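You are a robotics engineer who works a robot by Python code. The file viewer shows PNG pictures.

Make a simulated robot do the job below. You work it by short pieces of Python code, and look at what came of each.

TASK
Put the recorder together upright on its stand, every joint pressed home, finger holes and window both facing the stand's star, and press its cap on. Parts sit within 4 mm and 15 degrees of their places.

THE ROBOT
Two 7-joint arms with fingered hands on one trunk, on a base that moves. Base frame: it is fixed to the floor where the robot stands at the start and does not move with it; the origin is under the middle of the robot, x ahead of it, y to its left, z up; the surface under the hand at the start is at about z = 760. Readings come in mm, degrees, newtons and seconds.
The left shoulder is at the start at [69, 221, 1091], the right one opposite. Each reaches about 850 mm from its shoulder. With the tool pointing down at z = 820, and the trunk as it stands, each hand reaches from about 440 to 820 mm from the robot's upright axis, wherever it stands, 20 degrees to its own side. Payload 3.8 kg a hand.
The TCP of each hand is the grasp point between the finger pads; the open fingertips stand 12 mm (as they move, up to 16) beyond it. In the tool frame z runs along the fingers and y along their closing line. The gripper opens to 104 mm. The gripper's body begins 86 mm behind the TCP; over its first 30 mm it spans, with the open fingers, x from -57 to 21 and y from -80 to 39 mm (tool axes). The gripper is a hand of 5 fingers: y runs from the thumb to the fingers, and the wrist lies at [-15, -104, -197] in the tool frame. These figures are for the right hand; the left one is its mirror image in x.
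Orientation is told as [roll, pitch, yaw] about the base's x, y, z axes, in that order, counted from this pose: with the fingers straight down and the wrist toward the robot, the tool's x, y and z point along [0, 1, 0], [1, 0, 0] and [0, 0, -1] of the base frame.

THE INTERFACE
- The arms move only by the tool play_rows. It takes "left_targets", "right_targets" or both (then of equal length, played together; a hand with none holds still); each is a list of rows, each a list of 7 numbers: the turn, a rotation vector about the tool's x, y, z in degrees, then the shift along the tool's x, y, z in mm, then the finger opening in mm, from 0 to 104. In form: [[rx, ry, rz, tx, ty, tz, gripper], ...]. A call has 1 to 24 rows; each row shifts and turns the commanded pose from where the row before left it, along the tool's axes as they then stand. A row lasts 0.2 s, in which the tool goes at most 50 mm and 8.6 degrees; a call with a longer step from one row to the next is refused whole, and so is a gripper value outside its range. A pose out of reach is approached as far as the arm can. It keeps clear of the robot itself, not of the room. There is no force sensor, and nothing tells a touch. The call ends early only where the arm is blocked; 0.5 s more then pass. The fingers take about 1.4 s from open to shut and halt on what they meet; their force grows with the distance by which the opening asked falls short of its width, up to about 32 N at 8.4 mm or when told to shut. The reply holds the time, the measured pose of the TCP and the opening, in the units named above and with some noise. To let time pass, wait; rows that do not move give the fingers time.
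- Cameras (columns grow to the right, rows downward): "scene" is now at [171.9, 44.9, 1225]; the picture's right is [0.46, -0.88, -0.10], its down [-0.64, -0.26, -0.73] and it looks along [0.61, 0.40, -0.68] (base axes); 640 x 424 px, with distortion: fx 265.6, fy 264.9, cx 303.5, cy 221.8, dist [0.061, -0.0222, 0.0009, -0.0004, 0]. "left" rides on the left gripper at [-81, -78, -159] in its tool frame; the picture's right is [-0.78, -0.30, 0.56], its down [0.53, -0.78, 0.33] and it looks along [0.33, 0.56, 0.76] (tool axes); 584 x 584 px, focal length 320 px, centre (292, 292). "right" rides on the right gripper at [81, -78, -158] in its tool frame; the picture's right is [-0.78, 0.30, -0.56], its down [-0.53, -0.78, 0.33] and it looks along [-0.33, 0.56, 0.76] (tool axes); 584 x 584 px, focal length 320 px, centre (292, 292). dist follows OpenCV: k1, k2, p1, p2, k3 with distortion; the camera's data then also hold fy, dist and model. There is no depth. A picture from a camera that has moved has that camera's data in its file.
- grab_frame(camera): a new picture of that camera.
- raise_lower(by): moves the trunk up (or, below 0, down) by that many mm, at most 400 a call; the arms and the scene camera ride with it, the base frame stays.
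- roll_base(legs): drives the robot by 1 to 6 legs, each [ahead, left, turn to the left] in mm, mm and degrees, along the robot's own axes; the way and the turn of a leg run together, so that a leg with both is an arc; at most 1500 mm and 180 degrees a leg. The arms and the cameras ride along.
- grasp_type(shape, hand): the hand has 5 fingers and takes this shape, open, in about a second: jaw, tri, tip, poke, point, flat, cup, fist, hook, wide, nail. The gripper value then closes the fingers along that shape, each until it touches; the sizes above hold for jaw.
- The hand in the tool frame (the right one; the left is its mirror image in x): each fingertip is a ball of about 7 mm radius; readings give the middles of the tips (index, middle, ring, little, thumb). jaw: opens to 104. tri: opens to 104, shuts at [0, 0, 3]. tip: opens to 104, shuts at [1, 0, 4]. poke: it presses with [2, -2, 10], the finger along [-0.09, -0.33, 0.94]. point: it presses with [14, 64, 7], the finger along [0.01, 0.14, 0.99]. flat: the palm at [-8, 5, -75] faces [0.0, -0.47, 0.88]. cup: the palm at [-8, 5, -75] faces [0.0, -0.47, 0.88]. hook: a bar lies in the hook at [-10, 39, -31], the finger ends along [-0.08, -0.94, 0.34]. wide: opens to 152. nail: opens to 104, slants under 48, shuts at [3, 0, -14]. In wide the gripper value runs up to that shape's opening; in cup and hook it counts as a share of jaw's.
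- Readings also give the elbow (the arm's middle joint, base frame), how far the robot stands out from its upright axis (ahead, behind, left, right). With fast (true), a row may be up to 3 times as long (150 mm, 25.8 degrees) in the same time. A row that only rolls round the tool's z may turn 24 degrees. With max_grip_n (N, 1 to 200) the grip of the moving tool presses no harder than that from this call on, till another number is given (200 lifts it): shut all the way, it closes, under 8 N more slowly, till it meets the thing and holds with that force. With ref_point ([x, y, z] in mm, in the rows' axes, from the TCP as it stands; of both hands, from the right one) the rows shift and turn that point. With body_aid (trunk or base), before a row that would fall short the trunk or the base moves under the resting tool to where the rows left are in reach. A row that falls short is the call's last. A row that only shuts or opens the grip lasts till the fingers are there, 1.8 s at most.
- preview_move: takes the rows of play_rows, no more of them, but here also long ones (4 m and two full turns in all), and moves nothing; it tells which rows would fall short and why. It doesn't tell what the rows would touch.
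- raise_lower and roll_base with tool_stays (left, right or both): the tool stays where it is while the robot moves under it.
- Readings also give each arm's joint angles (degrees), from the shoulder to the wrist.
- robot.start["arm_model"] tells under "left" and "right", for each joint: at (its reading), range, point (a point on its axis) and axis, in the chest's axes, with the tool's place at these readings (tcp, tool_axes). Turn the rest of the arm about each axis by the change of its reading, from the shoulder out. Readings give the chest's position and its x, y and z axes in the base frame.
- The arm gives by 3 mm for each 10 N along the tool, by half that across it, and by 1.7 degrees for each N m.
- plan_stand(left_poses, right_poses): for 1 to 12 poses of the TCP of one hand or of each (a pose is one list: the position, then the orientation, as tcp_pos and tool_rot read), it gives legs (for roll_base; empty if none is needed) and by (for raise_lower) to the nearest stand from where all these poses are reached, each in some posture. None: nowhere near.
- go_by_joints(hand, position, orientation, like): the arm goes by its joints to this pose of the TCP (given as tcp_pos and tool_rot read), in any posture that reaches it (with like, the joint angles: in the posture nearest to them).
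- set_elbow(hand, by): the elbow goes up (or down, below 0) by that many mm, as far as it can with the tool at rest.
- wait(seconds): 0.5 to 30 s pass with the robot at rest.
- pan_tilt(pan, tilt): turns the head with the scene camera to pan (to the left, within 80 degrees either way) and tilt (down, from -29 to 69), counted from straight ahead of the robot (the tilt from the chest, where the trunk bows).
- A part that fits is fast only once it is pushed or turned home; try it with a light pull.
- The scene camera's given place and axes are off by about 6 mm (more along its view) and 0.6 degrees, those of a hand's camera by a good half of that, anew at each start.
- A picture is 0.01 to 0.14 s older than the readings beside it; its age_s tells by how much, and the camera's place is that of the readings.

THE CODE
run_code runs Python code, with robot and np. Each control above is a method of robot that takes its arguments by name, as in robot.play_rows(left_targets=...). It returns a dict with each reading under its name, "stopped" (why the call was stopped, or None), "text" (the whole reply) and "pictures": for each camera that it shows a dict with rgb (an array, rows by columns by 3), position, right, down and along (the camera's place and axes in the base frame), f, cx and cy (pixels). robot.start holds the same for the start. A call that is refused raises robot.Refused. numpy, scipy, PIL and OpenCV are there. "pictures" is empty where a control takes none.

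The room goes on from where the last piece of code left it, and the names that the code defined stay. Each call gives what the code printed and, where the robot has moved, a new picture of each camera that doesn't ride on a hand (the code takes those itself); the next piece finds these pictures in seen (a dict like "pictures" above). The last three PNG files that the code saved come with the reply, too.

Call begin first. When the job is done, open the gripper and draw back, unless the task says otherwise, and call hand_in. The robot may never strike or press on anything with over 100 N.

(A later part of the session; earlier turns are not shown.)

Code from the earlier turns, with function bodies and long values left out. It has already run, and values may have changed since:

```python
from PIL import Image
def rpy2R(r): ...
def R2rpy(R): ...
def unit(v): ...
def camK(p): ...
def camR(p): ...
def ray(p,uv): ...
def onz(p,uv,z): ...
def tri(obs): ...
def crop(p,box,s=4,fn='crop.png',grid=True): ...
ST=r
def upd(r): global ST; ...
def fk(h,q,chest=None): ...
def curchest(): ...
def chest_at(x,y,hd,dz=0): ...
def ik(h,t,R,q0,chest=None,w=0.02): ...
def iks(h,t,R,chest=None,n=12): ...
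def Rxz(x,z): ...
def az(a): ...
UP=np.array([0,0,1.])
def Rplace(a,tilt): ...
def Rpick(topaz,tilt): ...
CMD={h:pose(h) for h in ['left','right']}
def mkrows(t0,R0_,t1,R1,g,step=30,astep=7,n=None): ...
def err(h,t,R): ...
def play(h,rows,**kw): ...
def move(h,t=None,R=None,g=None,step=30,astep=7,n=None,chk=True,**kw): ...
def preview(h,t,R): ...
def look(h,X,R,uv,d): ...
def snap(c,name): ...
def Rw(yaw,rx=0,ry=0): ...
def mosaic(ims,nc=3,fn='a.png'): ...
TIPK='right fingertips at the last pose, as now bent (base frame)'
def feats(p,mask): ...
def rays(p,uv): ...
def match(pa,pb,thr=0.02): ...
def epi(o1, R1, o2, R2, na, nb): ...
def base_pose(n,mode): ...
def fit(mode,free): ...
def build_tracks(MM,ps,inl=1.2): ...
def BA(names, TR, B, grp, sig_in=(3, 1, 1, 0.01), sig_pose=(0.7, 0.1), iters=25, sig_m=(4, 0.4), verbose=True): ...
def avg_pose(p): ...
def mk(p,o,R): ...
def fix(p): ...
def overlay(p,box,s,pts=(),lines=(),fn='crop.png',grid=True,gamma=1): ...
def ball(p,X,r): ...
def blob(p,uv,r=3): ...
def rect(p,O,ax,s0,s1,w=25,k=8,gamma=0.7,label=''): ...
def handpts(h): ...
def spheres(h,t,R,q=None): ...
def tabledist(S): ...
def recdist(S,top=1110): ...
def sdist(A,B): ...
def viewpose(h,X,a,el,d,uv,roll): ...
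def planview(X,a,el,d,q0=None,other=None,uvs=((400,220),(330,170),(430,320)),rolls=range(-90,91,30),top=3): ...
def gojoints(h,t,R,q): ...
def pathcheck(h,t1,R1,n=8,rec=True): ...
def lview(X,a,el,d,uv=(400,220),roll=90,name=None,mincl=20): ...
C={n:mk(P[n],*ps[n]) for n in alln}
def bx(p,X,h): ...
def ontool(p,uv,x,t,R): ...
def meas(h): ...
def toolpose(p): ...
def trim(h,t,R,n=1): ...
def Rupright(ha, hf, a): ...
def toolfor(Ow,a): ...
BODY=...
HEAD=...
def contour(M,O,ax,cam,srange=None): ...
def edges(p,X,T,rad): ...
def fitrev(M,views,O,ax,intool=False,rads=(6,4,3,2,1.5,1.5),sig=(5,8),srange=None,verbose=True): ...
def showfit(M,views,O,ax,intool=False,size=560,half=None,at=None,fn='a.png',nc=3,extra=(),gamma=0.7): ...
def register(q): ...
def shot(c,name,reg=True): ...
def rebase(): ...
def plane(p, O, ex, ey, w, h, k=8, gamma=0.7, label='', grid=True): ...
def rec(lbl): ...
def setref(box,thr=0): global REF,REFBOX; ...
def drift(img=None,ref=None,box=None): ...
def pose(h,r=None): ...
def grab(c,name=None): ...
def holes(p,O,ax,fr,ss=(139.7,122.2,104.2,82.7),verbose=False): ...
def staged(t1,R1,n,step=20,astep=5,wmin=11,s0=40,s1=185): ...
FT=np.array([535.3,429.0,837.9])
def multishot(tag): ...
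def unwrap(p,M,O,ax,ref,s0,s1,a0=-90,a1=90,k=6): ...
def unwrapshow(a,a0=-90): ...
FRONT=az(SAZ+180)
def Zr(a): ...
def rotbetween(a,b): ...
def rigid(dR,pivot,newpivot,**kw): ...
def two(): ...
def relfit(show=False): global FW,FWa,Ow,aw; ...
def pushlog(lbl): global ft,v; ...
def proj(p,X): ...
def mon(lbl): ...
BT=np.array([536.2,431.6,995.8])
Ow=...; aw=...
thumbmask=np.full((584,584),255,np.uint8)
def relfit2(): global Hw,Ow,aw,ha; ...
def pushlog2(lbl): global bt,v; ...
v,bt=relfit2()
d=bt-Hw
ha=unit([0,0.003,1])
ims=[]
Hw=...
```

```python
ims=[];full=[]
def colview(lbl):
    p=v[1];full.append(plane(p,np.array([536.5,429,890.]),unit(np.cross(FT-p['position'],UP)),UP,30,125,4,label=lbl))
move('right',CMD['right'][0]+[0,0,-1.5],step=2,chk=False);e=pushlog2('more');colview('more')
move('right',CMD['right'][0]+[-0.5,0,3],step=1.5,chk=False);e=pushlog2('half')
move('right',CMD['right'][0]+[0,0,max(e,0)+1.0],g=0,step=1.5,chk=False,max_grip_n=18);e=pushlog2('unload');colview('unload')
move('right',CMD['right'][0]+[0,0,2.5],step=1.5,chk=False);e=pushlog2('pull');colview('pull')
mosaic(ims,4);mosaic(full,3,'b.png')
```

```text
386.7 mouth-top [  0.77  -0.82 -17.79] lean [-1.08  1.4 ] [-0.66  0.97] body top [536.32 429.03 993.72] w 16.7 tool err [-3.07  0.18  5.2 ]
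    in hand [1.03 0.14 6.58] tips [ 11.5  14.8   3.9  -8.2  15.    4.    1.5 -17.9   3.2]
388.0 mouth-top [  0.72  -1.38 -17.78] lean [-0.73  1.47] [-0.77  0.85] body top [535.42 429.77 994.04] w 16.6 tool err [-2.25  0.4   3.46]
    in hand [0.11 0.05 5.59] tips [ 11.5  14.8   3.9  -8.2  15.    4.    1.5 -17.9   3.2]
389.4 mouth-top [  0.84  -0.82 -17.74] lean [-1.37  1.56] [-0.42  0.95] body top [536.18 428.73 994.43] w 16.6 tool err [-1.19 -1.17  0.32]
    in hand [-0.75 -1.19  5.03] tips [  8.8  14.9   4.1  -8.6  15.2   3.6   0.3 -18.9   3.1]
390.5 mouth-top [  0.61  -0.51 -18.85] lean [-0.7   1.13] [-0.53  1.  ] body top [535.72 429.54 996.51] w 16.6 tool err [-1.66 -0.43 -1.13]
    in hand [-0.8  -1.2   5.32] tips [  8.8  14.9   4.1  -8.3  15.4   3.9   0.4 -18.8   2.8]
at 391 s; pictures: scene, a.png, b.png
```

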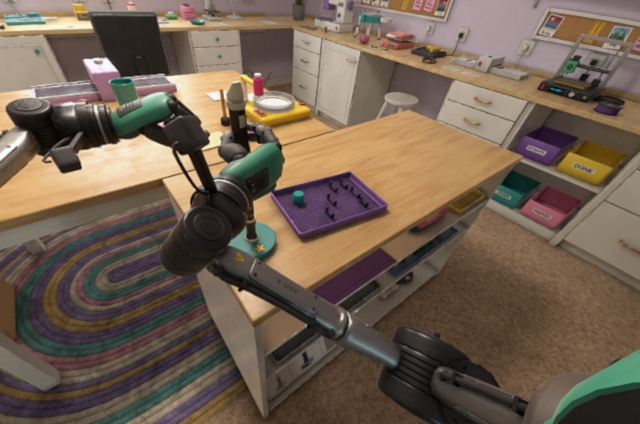

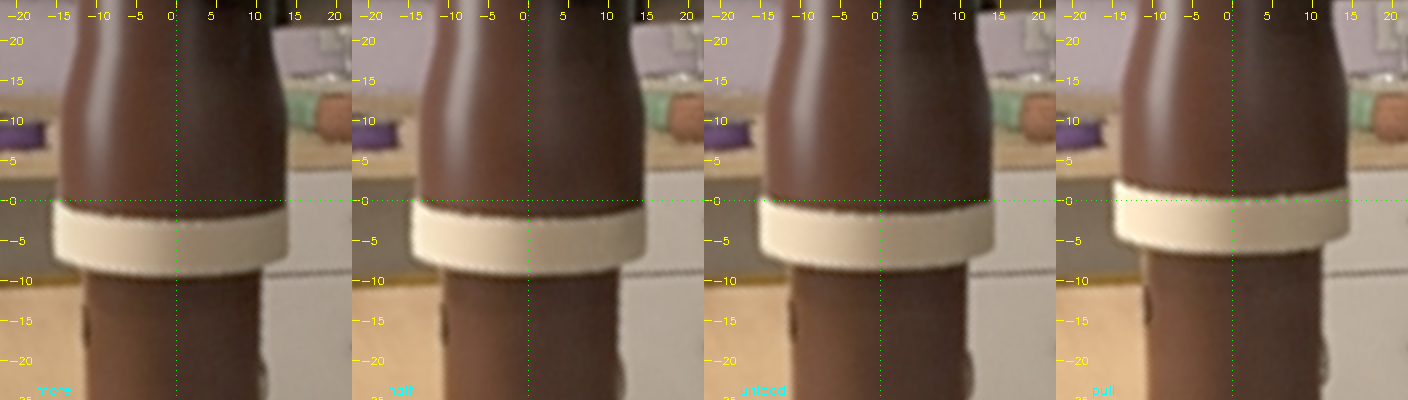

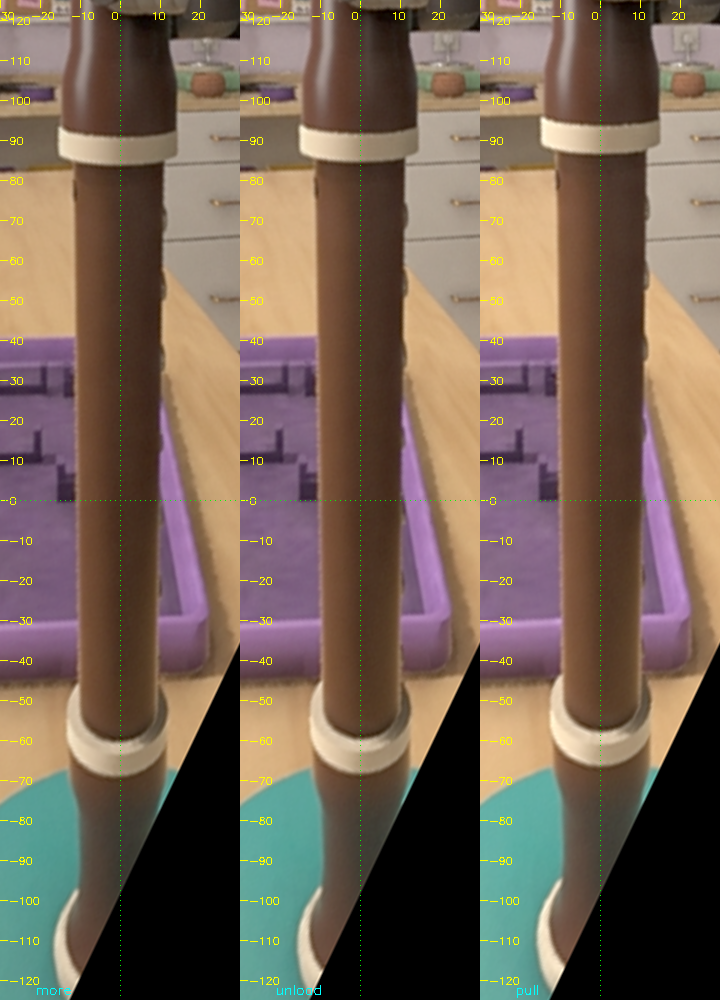

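```python
move('right',CMD['right'][0]+[0,0,-3.3],step=1.5,chk=False);e=pushlog2('down')
move('right',g=56,chk=False)
t,R=CMD['right'];move('right',t-R[:,2]*50,R,step=10,chk=False)
v=multishot('w');v=[register(q) for q in v];v[0]['mask']=thumbmask
Hw,ha=fitrev(HEAD,v,Hw,ha,rads=(4,3,2,1.5),sig=(3,3))
Ow,aw=fitrev(BODY,v,Ow,aw,rads=(4,3,2,1.5),sig=(3,2),srange=[(15,154)]);print(Ow+155.4*aw,'head top',Hw+97*ha)
showfit(HEAD,v,Hw,ha,size=600,at=BT+[0,0,30],half=95,extra=[(BODY,Ow,aw)])
Image.fromarray(np.vstack([rect(p,Hw,ha,-60,135,22,6) for p in v])).save('b.png')
```

```text
392.1 mouth-top [  0.33  -1.05 -41.56] lean [-0.71  1.22] [-0.2  0.9] body top [ 535.88  430.24 1018.06] w 16.5 tool err [-1.98 -0.09  0.35]
    in hand [-0.15 -1.07  5.5 ] tips [  8.8  14.9   4.1  -8.3  15.4   3.9   0.7 -17.5   3.3]
reg right 332 near 19 [ 0.1   0.81  0.36 -0.05  0.02 -0.01]
reg left 57 near 19 [-0.02 -1.22 -0.07  0.01 -0.01  0.02]
reg scene 381 near 1 [-0.11  0.31 -0.02 -0.01  0.03 -0.02]
fit n 491 med px 0.26 O [536.14 429.34 976.55] ax [ -1.1   1.1 100. ]
fit n 247 med px 0.42 O [536.   428.23 854.09] ax [ -0.1   1.4 100. ]
[ 535.84  430.34 1009.47] head top [ 535.06  430.44 1073.54]
at 396 s; pictures: scene, a.png, b.png
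```

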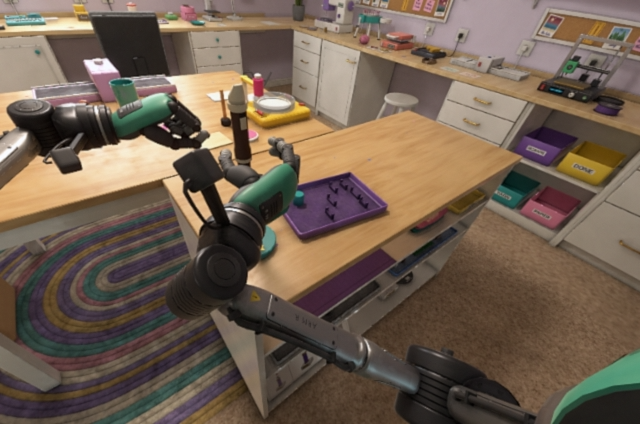

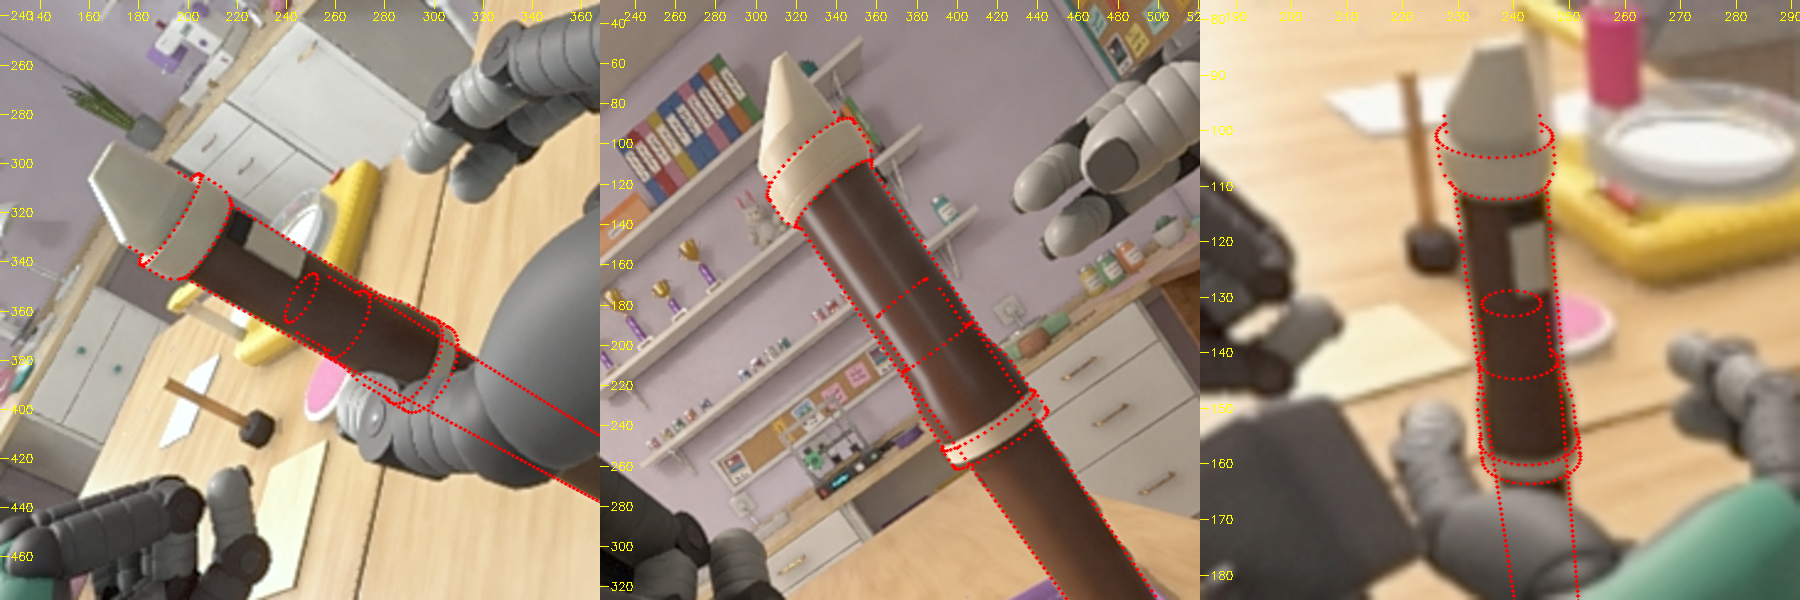

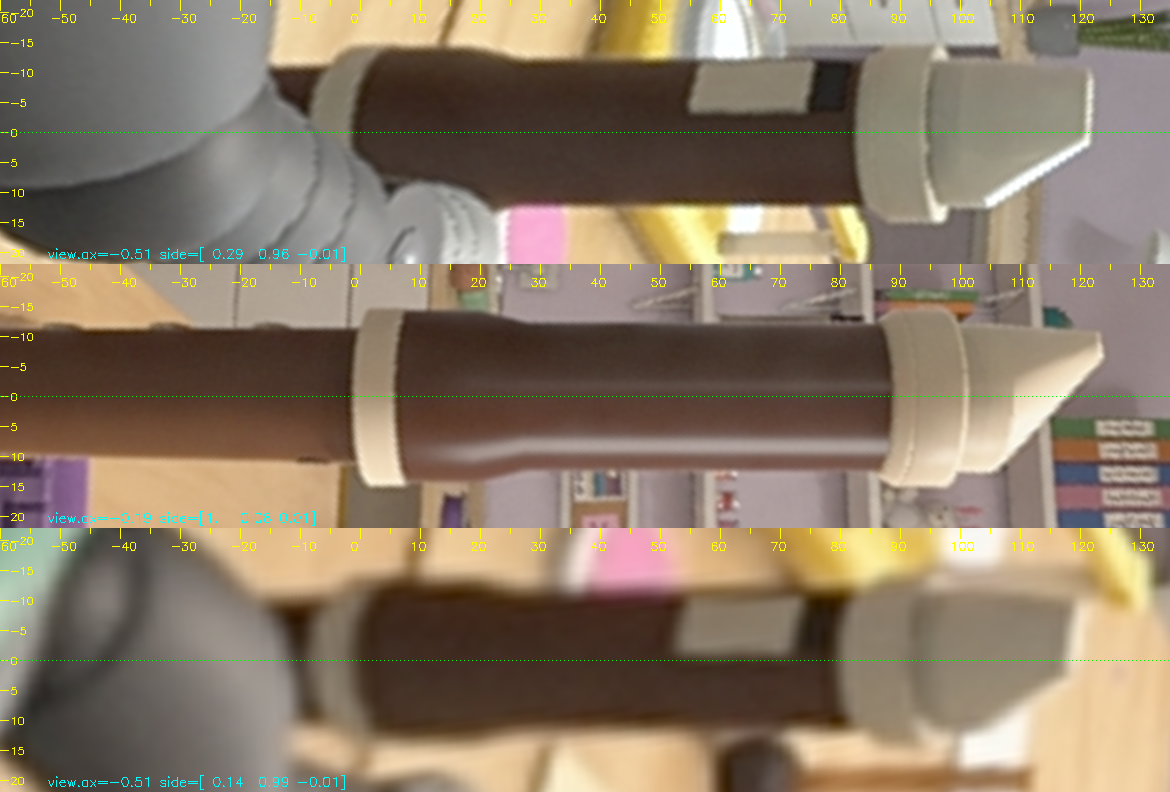

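```python
t,R=CMD['right'];move('right',t-R[:,2]*20,R,step=15,chk=False);move('right',t-R[:,2]*20+[15,-140,-20],R,step=25,chk=False)
rebase()
t=np.array([610,200,930.]);R=Rw(15);pc=pathcheck('right',t,R);print(pc,preview('right',t,R)['text'][:60])
assert pc[0].min()>25
move('right',t,R)
CAP0=np.array([641.1,280.1,780.])
vs=[]
for i,(R,d) in enumerate([(Rw(15),270),(Rw(5,-14,16),290)]):
    t=look('right',CAP0,R,(190,300),d);pv=preview('right',t,R);tips=np.array(pv[TIPK]);pc=pathcheck('right',t,R);print(t,pv['text'][:30],tips[:,2].min(),pc[0])
    if 'every row' in pv['text'] and tips[:,2].min()>815 and pc[0].min()>25:
        move('right',t,R);vs.append(shot('right','K%d'%i))
mosaic([plane(p,CAP0,unit(np.cross(CAP0-p['position'],UP)),UP,25,35,8,label='%.2f'%unit(CAP0-p['position'])[2]) for p in vs+[C['A3'],C['A6'],C['A4'],C['V1']]],3)
```

```text
(array([160.  , 120.07, 217.16]), np.float64(0.011776299585243205), array([ 76.2 ,  48.78, -43.64,  78.25,  64.88, -74.16,   3.07])) every row is in reach
right fingertips at the last pose, as 
[621.01 217.74 865.67] every row is in reach
right fi 861.0 [ 95.67 101.36 183.71]
reg right 101 near 37 [ 0.69 -0.12 -0.63  0.01 -0.08 -0.03]
[580.22 198.61 851.86] every row is in reach
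right fi 840.0 [ 75.71 108.12 191.92]
reg right 154 near 27 [ 0.16  0.19 -0.85  0.01 -0.05  0.03]
at 406 s; pictures: scene, a.png
```

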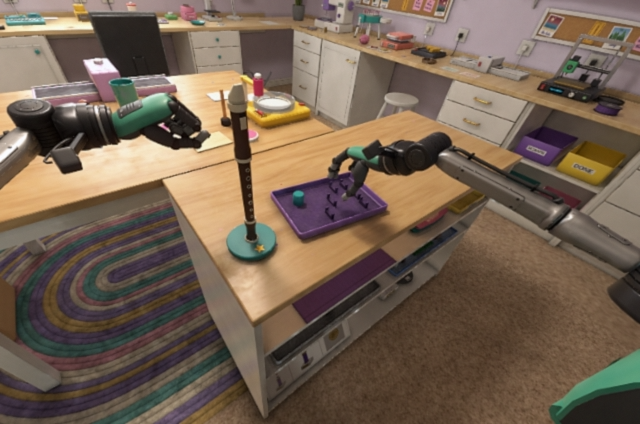

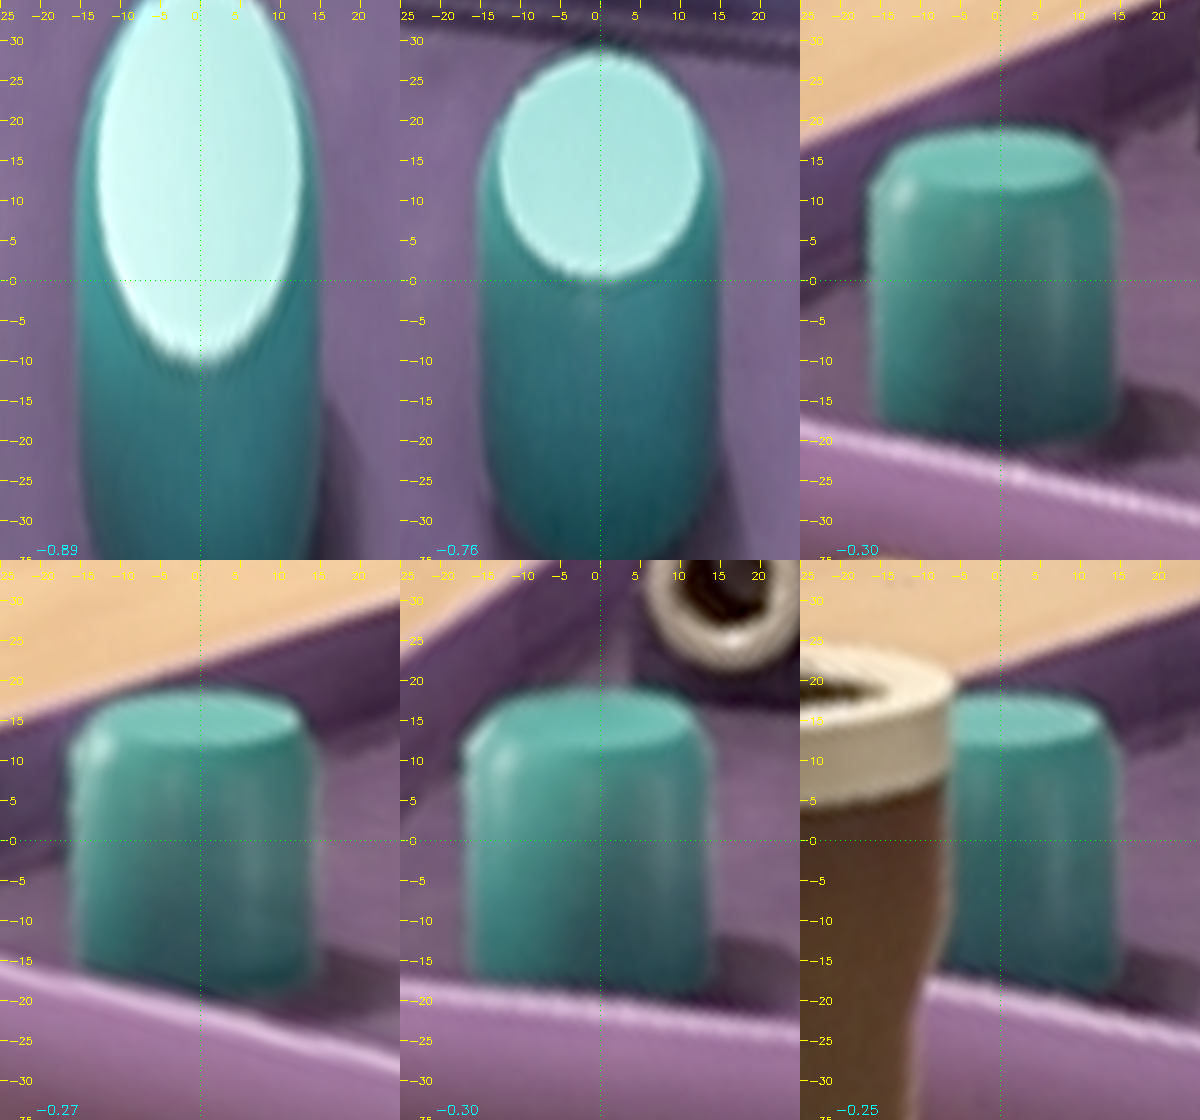

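```python
CAPM=dict(prof=[(0,15.2),(27,15.3),(31.5,12.7)],circ=[(0,15.1),(31.5,12.7)])
KO,Ka=fitrev(CAPM,vs+[C['A3'],C['A6'],C['T0']],[641.8,280.2,763.6],UP,rads=(2,1.5,1.5),sig=(1,0.5))
KO=np.array([641.7,280.2,763.6])
Rk=Rw(30);tk=KO+[0,0,19.5]-Rk@np.array([0,0.8,3.5])
print(pathcheck('right',tk+[0,0,50],Rk),preview('right',tk,Rk)['text'])
move('right',tk+[0,0,70],Rk,g=44,max_grip_n=14);move('right',tk+[0,0,28],Rk,step=12);trim('right',tk+[0,0,28],Rk)
move('right',tk,Rk,step=6)
pr=shot('right','KP1');t,R=pr['tool'];tm,Rm=meas('right');G=KO+[0,0,19.5];print('in tool',R.T@(G-t),Rm.T@(G-tm))
d=(R.T@(G-t)+Rm.T@(G-tm))/2-[0,0.8,3.5]
if np.linalg.norm(d)>0.7: move('right',CMD['right'][0]+Rk@d,Rk)
pr=shot('right','KP2');t,R=pr['tool'];print('in tool',R.T@(G-t))
HO_,HA_=R.T@(KO-t),R.T@UP
ims=[]
def mon(lbl):
    p=grab('right');print(lbl,ST['time_s'],ST['right_grip_width'],np.array(ST['right_fingertips'])[[0,1,4]].ravel())
    ims.append(crop(p,(235,285,345,405),4,None))
mon('open');move('right',g=0,max_grip_n=14);upd(robot.wait(seconds=0.5));mon('closed');t0=CMD['right'][0].copy()
move('right',t0+[0,0,4],Rk,step=2);mon('lift');upd(robot.wait(seconds=8));mon('8s')
mosaic(ims,4)
```

```text
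fit n 430 med px 0.17 O [642.06 280.34 763.56] ax [ -0.8   0.  100. ]
(array([ 66.6 ,  65.87, 145.84]), np.float64(0.0022574066185157347), array([ 74.63,  37.21, -51.08,  65.7 ,  68.99, -63.11, -12.65])) every row is in reach
right fingertips at the last pose, as now bent (base frame): [[666.0, 306.0, 782.0], [675.0, 291.0, 782.0], [647.0, 256.0, 841.0], [652.0, 246.0, 848.0], [609.0, 263.0, 783.0]]
trim err [0.87 0.44 0.46] [-0.11 -0.21  0.05]
reg right 53 near 25 [-0.52  0.5  -0.24 -0.01 -0.1   0.02]
in tool [ 0.78 -1.15  3.06] [ 1.35 -1.09  3.09]
reg right 56 near 25 [-0.13  0.57 -1.34 -0.02 -0.09  0.04]
in tool [-0.47  1.12  3.95]
open 413.2 43.5 [  9.5  28.8   4.   -9.3  29.1   3.8   1.  -30.4   2.5]
closed 415.2 22.4 [  8.8  17.8   4.2  -9.   18.7   4.5   0.2 -18.9   3. ]
lift 416.0 22.4 [  8.8  17.8   4.2  -9.   18.7   4.5   0.2 -20.8   2.7]
8s 424.0 22.4 [  8.2  18.1   4.7  -9.   18.7   4.5   0.2 -20.8   2.7]
at 424 s; pictures: scene, a.png
```

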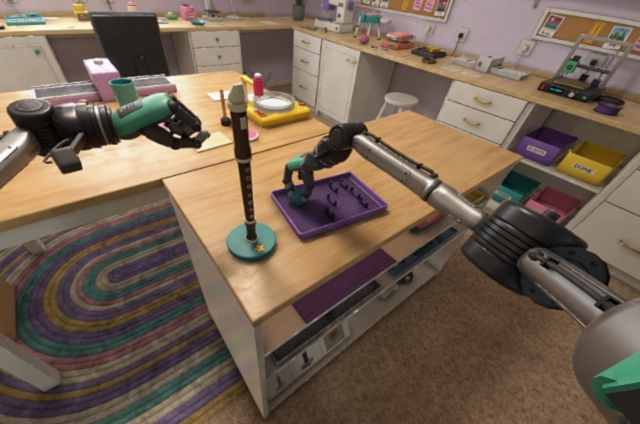

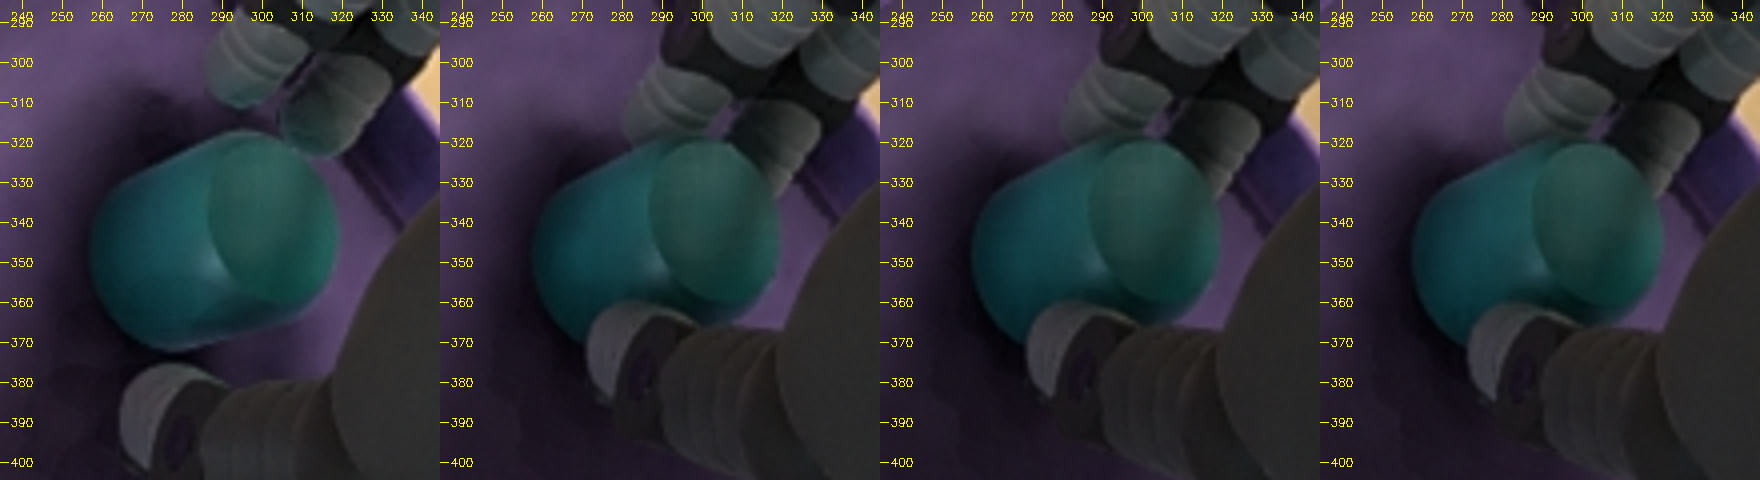

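```python
ims=[]
move('right',t0+[0,0,40],Rk,step=10);move('right',[610,270,900],Rk,step=20);mon('up')
t,R=CMD['left'];t2=t+[-60,110,0];print(pathcheck('left',t2,R));move('left',t2,R)
r=upd(robot.raise_lower(by=130));print(r['stopped'],r['chest position'],r['chest axes'],r['right_tcp_pos'],r['left_tcp_pos']);rebase();mon('raised')
for yaw in [30,40,50]:
    q,e=ik('right',np.array([535,430,1135.]),Rw(yaw),np.array(ST['right_joint angles']));print(yaw,q,e)
mosaic(ims,2)
```

```text
up 426.6 22.4 [  8.2  18.1   4.7  -9.   18.7   4.5   0.2 -20.8   2.7]
(array([191.54,  73.11, 176.21]), np.float64(0.0017494686695884107), array([ 69.71,  37.43, -46.48,  69.45, 139.06, -64.22, -77.35]))
None [-64.9, 516.1, 1233.4] [[0.998, -0.0014, -0.0625], [0.0015, 1.0, 0.0001], [0.0625, -0.0001, 0.998]] [610.8, 270.4, 1028.7] [560.1, 591.5, 1099.0]
raised 430.1 22.4 [  8.2  18.1   4.7  -9.   18.7   4.5   0.2 -20.8   2.7]
30 [ 70.12  22.01 -37.16  86.37  51.09 -91.73   9.98] 0.005769030904266415
40 [ 70.92  22.32 -36.63  83.13  57.66 -90.31  -0.73] 0.004182434762202342
50 [ 72.    21.75 -35.96  78.86  63.58 -90.39 -11.94] 0.0025093124162642567
at 430 s; pictures: scene, a.png
```

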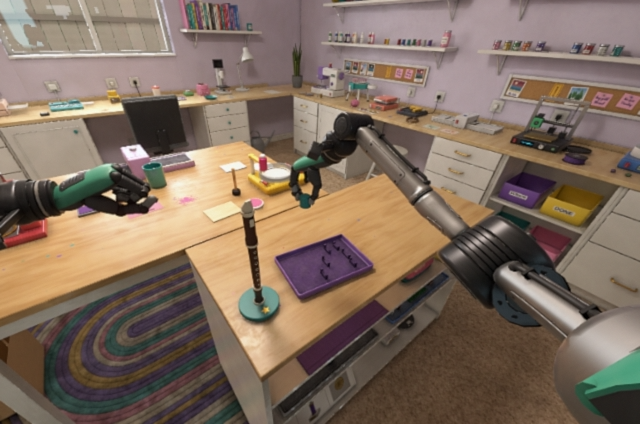

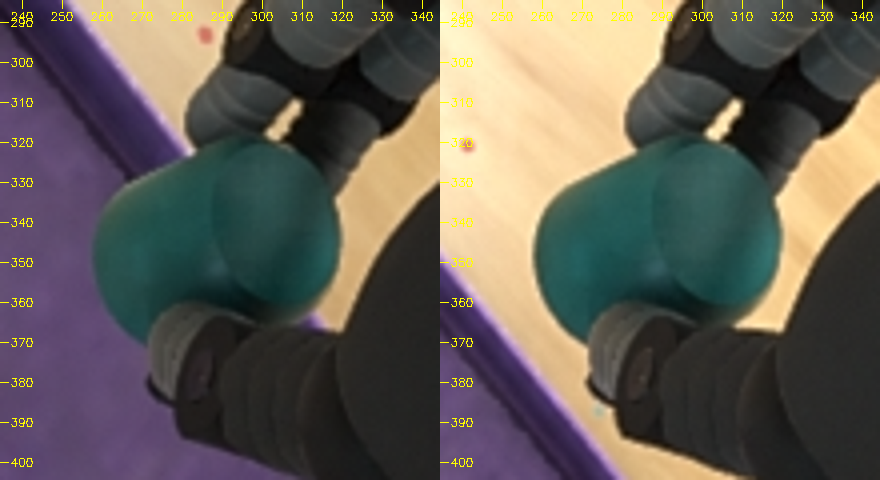

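```python
HT=Hw+97*ha
def capfor(Ow_): return np.array(Ow_)-Rk@HO_
move('right',capfor([600,290,1130]),Rk,step=20)
for a in [100,106,112,118]:
    p=lview(HT+[0,0,20],a,-3,210,(400,220),90,mincl=25)
    if p is not None: print('view',a,ST['left_joint angles']);break
t=capfor(HT+[0,0,42]);pc=pathcheck('right',t,Rk);print(pc,preview('right',t,Rk)['text'][:50])
assert pc[0][2]>20
move('right',capfor(HT+[0,0,55]),Rk,step=15);move('right',t,Rk,step=7)
v=multishot('a');v=[register(q) for q in v];t,R=v[0]['tool'];v[0]['mask']=thumbmask
Kw,ka=fitrev(CAPM,v,R@HO_+t,R@HA_,rads=(4,3,2,1.5),sig=(2,3))
Hw,ha=fitrev(HEAD,v,Hw,ha,rads=(4,3,2,1.5),sig=(2,2));print(Hw+97*ha)
showfit(CAPM,v,Kw,ka,size=600,at=HT+[0,0,15],half=65,extra=[(HEAD,Hw,ha)])
```

```text
skip 100 -3 210 [279.14  65.11 178.19] 4.686901496113207 left hand would fall short: row 3 (row 3: the arm is stretched; short by 6.0 mm and 0.0 degrees; the last pose is in reach with the trunk moved by -150.0 mm; with body_aid the robot looks for a place 
view 106 [56.5, 1.3, -10.4, 43.6, 101.0, -64.6, -85.4]
(array([354.58,   3.45,  64.64]), np.float64(0.001224629089490987), array([ 70.77,  21.59, -37.37,  85.8 ,  51.14, -91.88,  10.1 ])) every row is in reach
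right fingertips at the last
reg right 312 near 4 [-1.18  1.26 -0.47 -0.   -0.01  0.04]
reg left 77 near 8 [-0.42  0.21 -0.43 -0.04 -0.03  0.05]
reg scene 293 near 0 [-0.28  0.45  0.47 -0.01  0.02 -0.02]
fit n 217 med px 0.32 O [ 534.17  429.64 1117.39] ax [ -0.6   0.7 100. ]
fit n 556 med px 0.36 O [535.77 428.56 976.88] ax [ -1.4   1.9 100. ]
[ 534.39  430.38 1073.85]
at 438 s; pictures: scene, a.png
```

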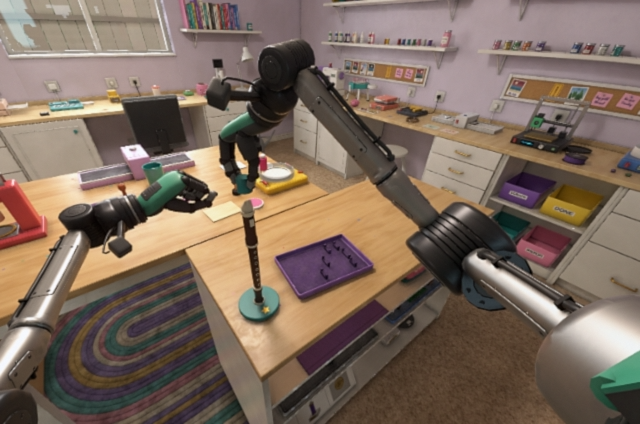

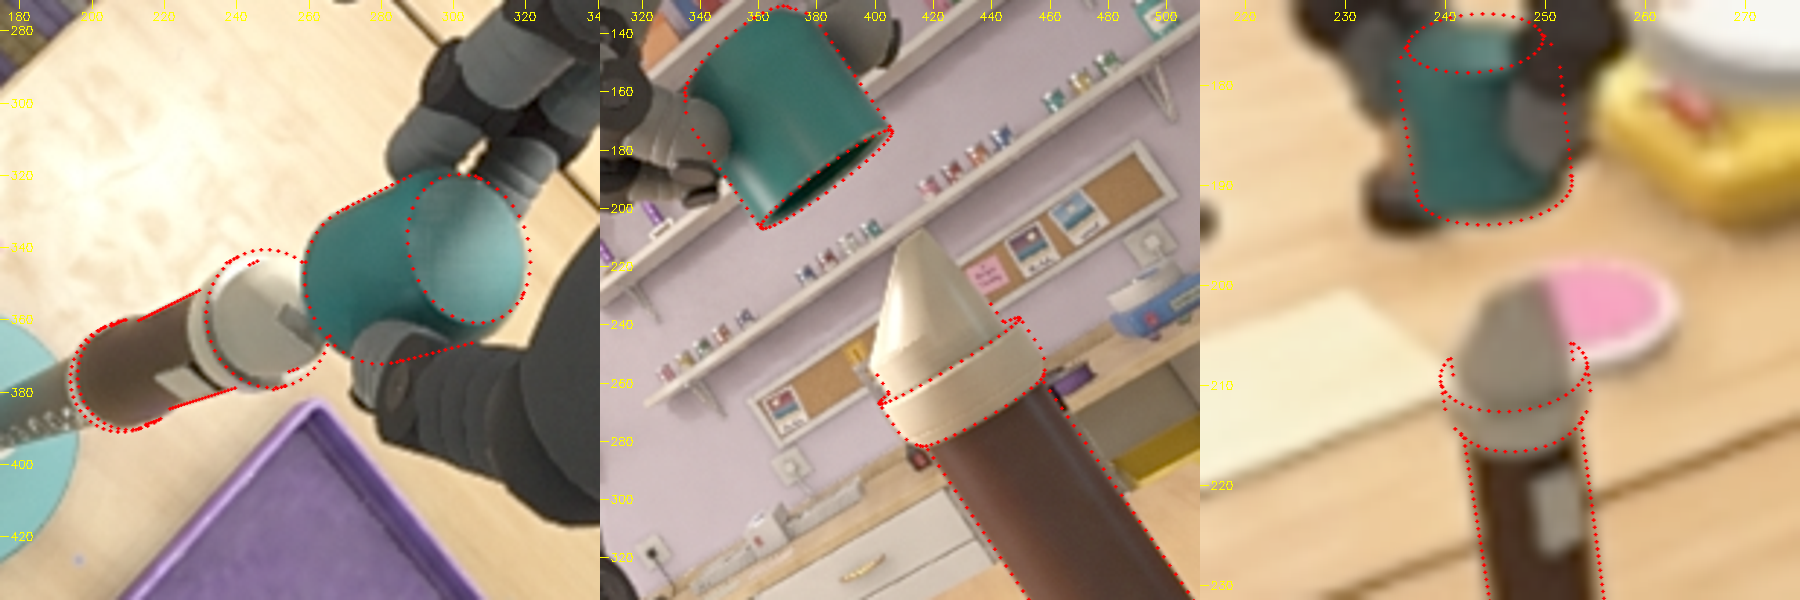

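```python
LEFTFIX=v[1];SCFIX=v[2]
ims=[]
def relfit3(lbl,show=True):
    global Kw,ka,Hw,ha,v
    v=two();v[0]['mask']=thumbmask
    s={k:x for k,x in SCFIX.items() if k not in('sm','mask')};s['rgb']=grab('scene')['rgb']
    Kw,ka=fitrev(CAPM,v,Kw,ka,rads=(4,3,2,1.5),sig=(2,3),verbose=False)
    Hw,ha=fitrev(HEAD,v,Hw,ha,rads=(3,2,1.5),sig=(1.5,1),verbose=False,srange=[(0,min(104,(Kw-Hw)@ha-2))])
    s_=(Kw-Hw)@ha;off=Kw-(Hw+s_*ha);e=v[0]['tool'][0]-CMD['right'][0];t,R=v[0]['tool']
    print(lbl,'s',round(s_,1),'off',off[:2],'lean',ka[:2]*57.3,ha[:2]*57.3,'collar',Hw+97*ha,'w',ST['right_grip_width'],'tool err',e,'in hand',R.T@(Kw-t))
    if show: ims.append(np.vstack([plane(p,HT+[0,0,15],unit(np.cross(FT-p['position'],UP)),UP,25,36,6,label=lbl) for p in (v[1],s)]))
    return s_,off,e[2]
def capto(s,off=np.zeros(3),step=4):
    global Kw
    d=Hw+s*ha+off-Kw;move('right',CMD['right'][0]+d,step=step,chk=False);Kw=Kw+d
capto(127,FRONT*1.5);s_,off,e=relfit3('above')
capto(126,FRONT*1.5);s_,off,e=relfit3('above2')
if np.linalg.norm(off-FRONT*1.5)<1.2:
    capto(118,FRONT*1.0,3);s_,off,e=relfit3('in5')
    if e<2 and s_<120: capto(110,FRONT*0.3,3);s_,off,e=relfit3('in13')
mosaic(ims,4)
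```

```text
above s 128.8 off [-1.11 -0.44] lean [-0.34  0.93] [-0.74  1.52] collar [ 534.42  431.04 1074.09] w 23.1 tool err [1.47 0.97 2.55] in hand [-0.22 -1.09 22.12]
above2 s 126.7 off [-1.23  0.86] lean [-0.02  0.08] [-0.64  0.91] collar [ 534.89  429.06 1073.57] w 23.1 tool err [ 0.78 -0.15  4.59] in hand [-0.82  0.21 24.  ]
at 440 s; pictures: scene, a.png
```

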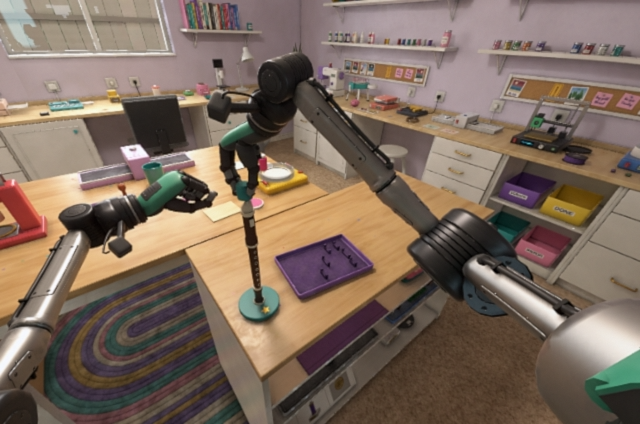

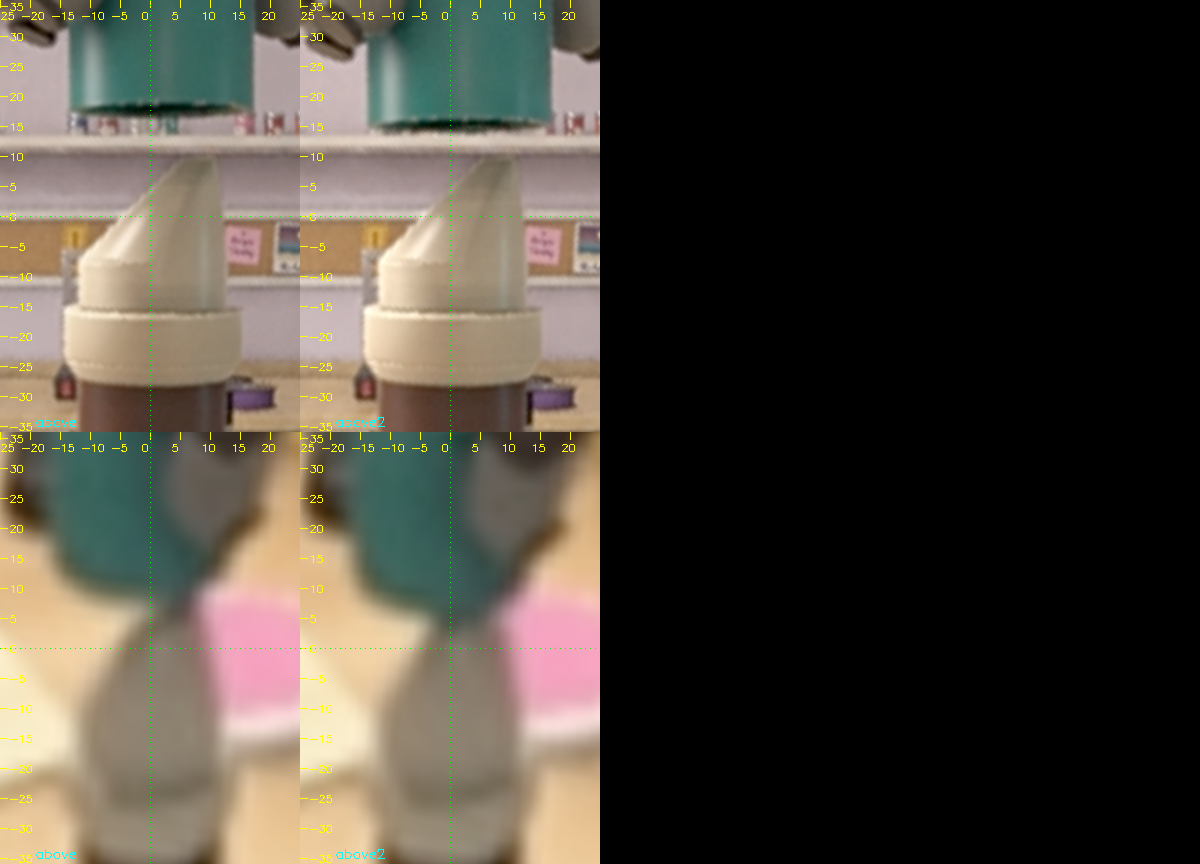

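```python
ims=[]
capto(125.5,FRONT*1.4);s_,off,e=relfit3('above3')
if np.linalg.norm(off-FRONT*1.4)<1.2:
    capto(118,FRONT*1.0,3);s_,off,e=relfit3('in5')
    if s_<120.5:
        capto(110,FRONT*0.3,3);s_,off,e=relfit3('in13')
        if s_<112.5: capto(104,FRONT*0.0,3);s_,off,e=relfit3('in19')
mosaic(ims,4)
```

```text
above3 s 124.7 off [-1.46 -0.99] lean [-0.76  3.17] [-0.58  0.78] collar [ 534.36  430.74 1073.72] w 23.4 tool err [0.3  0.87 2.85] in hand [-0.76  0.08 22.94]
in5 s 117.5 off [-1.07 -0.41] lean [0.16 1.26] [-0.72  1.36] collar [ 534.42  430.97 1074.  ] w 23.4 tool err [1.17 1.08 2.51] in hand [-0.2  -0.73 22.87]
in13 s 109.7 off [-0.06  0.62] lean [ 0.29 -0.77] [-0.6  0.9] collar [ 534.51  430.85 1073.81] w 23.4 tool err [1.42 1.22 1.5 ] in hand [ 0.06 -0.47 22.38]
in19 s 104.6 off [-0.84  0.14] lean [ 0.95 -1.21] [-0.57  1.  ] collar [ 534.52  430.75 1073.82] w 23.4 tool err [0.42 1.28 2.79] in hand [-0.03 -0.3  23.03]
at 445 s; pictures: scene, a.png
```

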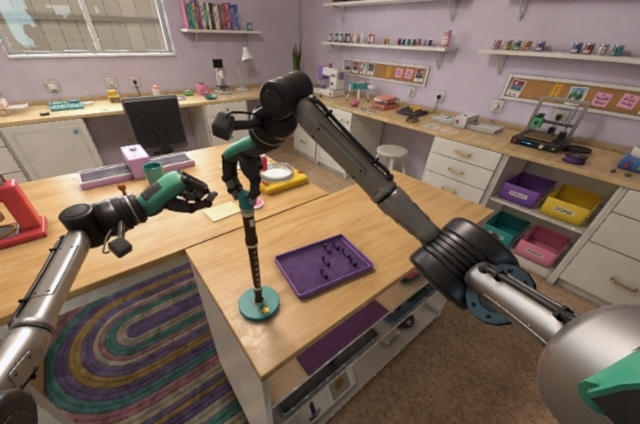

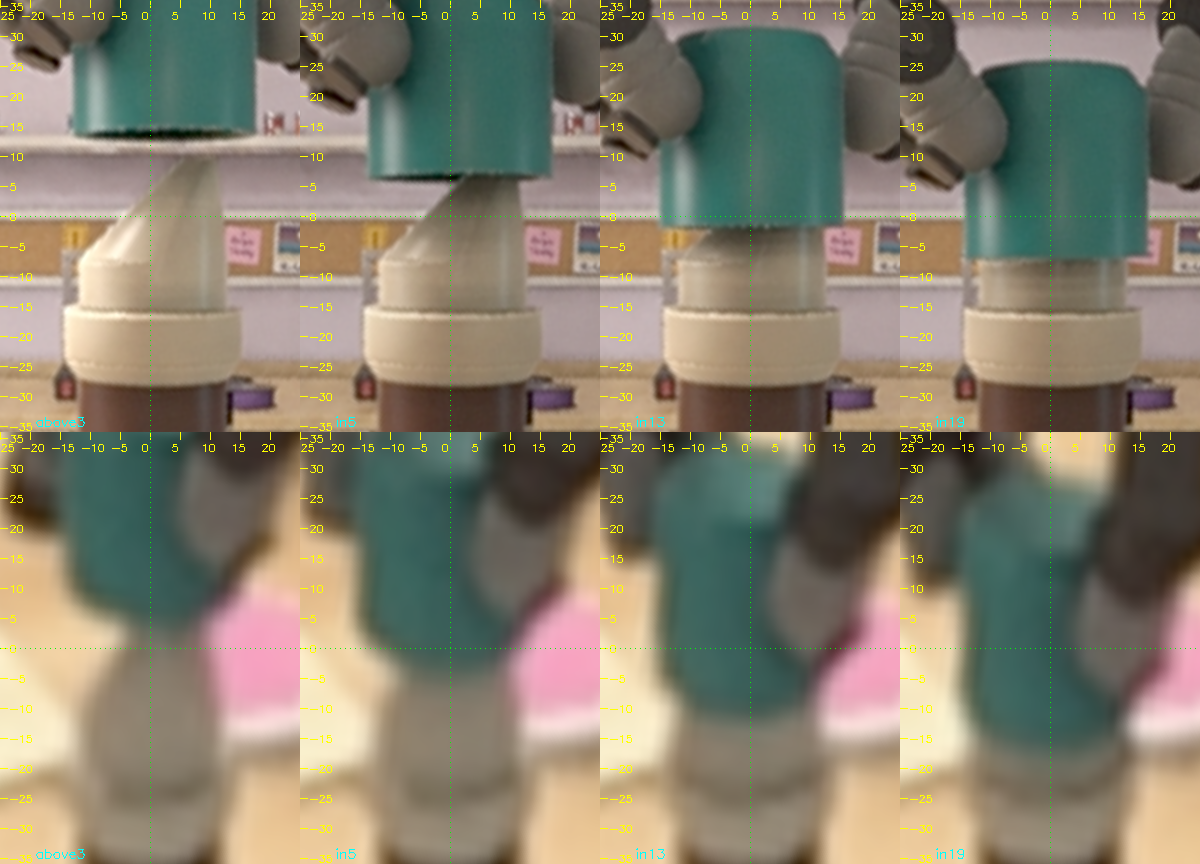

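```python
ims=[]
move('right',CMD['right'][0]+[0.5,0,0],g=0,max_grip_n=22,chk=False)
for i in range(6):
    move('right',CMD['right'][0]+[0,0,-2],step=2,chk=False);Kw=Kw+[0,0,-1.2];s_,off,e=relfit3(str(i))
    if e>8 or s_<97.6 or np.linalg.norm(ha[:2])*57.3>2.3 or np.linalg.norm(ka[:2])*57.3>5: break
mosaic(ims,6)
```

```text
0 s 102.2 off [0.18 0.12] lean [ 1.51 -0.77] [-0.63  1.18] collar [ 534.83  430.21 1073.8 ] w 20.6 tool err [0.43 0.53 3.32] in hand [-0.32  0.5  24.01]
1 s 99.7 off [0.13 0.13] lean [ 1.56 -0.65] [-0.57  1.06] collar [ 534.91  430.83 1073.79] w 20.2 tool err [0.83 1.09 2.37] in hand [-0.14  0.22 23.52]
2 s 97.0 off [-0.02  0.02] lean [ 1.91 -0.76] [-0.8   1.16] collar [ 534.37  431.09 1074.45] w 20.1 tool err [0.88 1.03 2.46] in hand [ 0.35 -0.33 23.66]
at 449 s; pictures: scene, a.png
```

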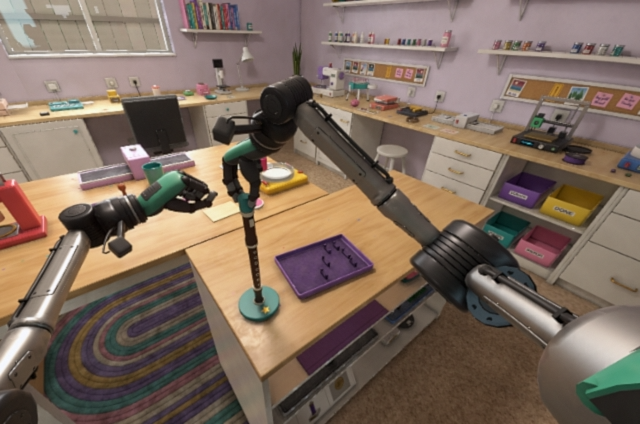

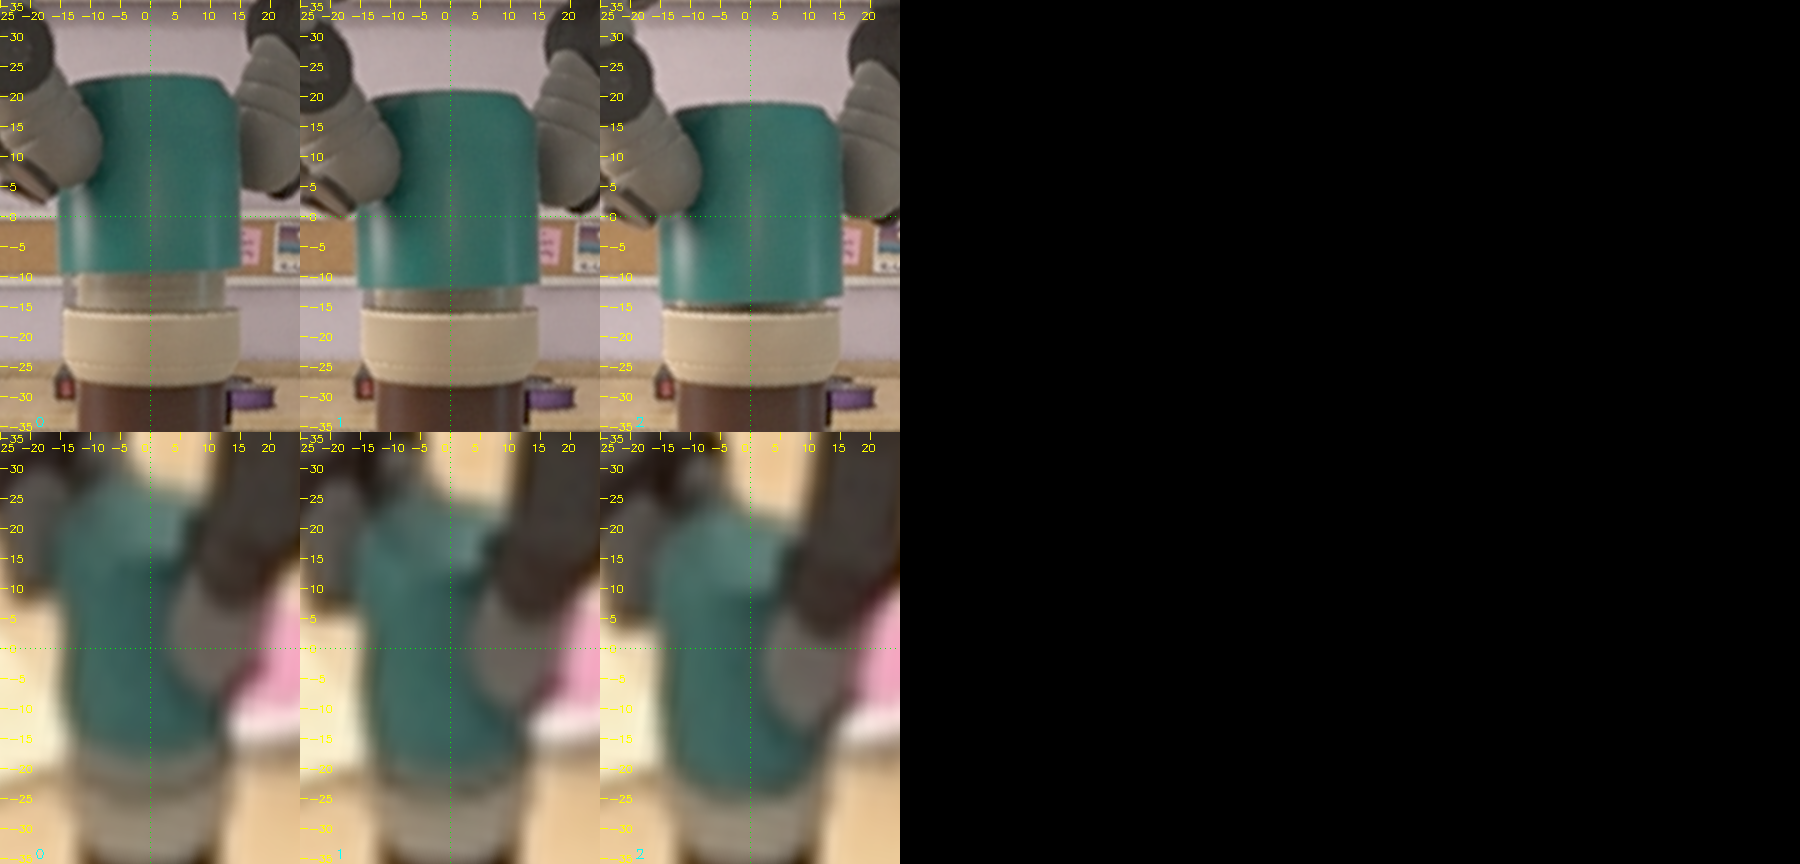

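```python
ims=[]
rigid(rotbetween(ka,unit(ha*0.85+ka*0.15)),Kw+[0,0,8],Kw+[0,0,8],chk=False);ka=ha.copy()
for i in range(6):
    move('right',CMD['right'][0]+[0,0,-1.8],step=2,chk=False);Kw=Kw+[0,0,-0.4];s_,off,e=relfit3(str(i))
    if e>10.5 or np.linalg.norm(ha[:2])*57.3>2.3 or np.linalg.norm(ka[:2])*57.3>5: break
mosaic([a[:432] for a in ims],6)
```

```text
0 s 96.3 off [ 0.56 -0.21] lean [-1.31  0.5 ] [-0.8   1.34] collar [ 534.59  430.17 1073.92] w 19.9 tool err [1.15 0.09 2.29] in hand [ 0.45 -0.19 22.98]
1 s 96.0 off [ 0.66 -0.17] lean [-1.09  0.14] [-0.87  1.3 ] collar [ 534.7   430.19 1073.82] w 20.2 tool err [1.24 0.11 3.77] in hand [ 0.4  -0.07 23.03]
2 s 95.9 off [ 0.58 -0.21] lean [-0.64  0.33] [-0.83  1.37] collar [ 534.52  430.62 1073.95] w 20.2 tool err [1.12 0.61 5.38] in hand [ 0.4  -0.27 22.84]
3 s 96.2 off [ 0.48 -0.15] lean [-0.42  0.2 ] [-0.7   1.38] collar [ 535.24  430.68 1073.48] w 20.3 tool err [1.2  0.78 7.64] in hand [ 0.12  0.12 23.44]
4 s 96.0 off [ 0.58 -0.11] lean [-2.13  0.24] [-0.83  1.29] collar [ 534.62  430.5  1073.31] w 20.4 tool err [0.03 0.62 7.93] in hand [-0.24  0.66 22.38]
5 s 96.0 off [ 0.47 -0.03] lean [-2.18  0.13] [-0.58  1.21] collar [ 535.37  430.52 1073.08] w 20.2 tool err [0.53 0.72 9.52] in hand [-0.31  0.73 22.34]
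at 456 s; pictures: scene, a.png
```

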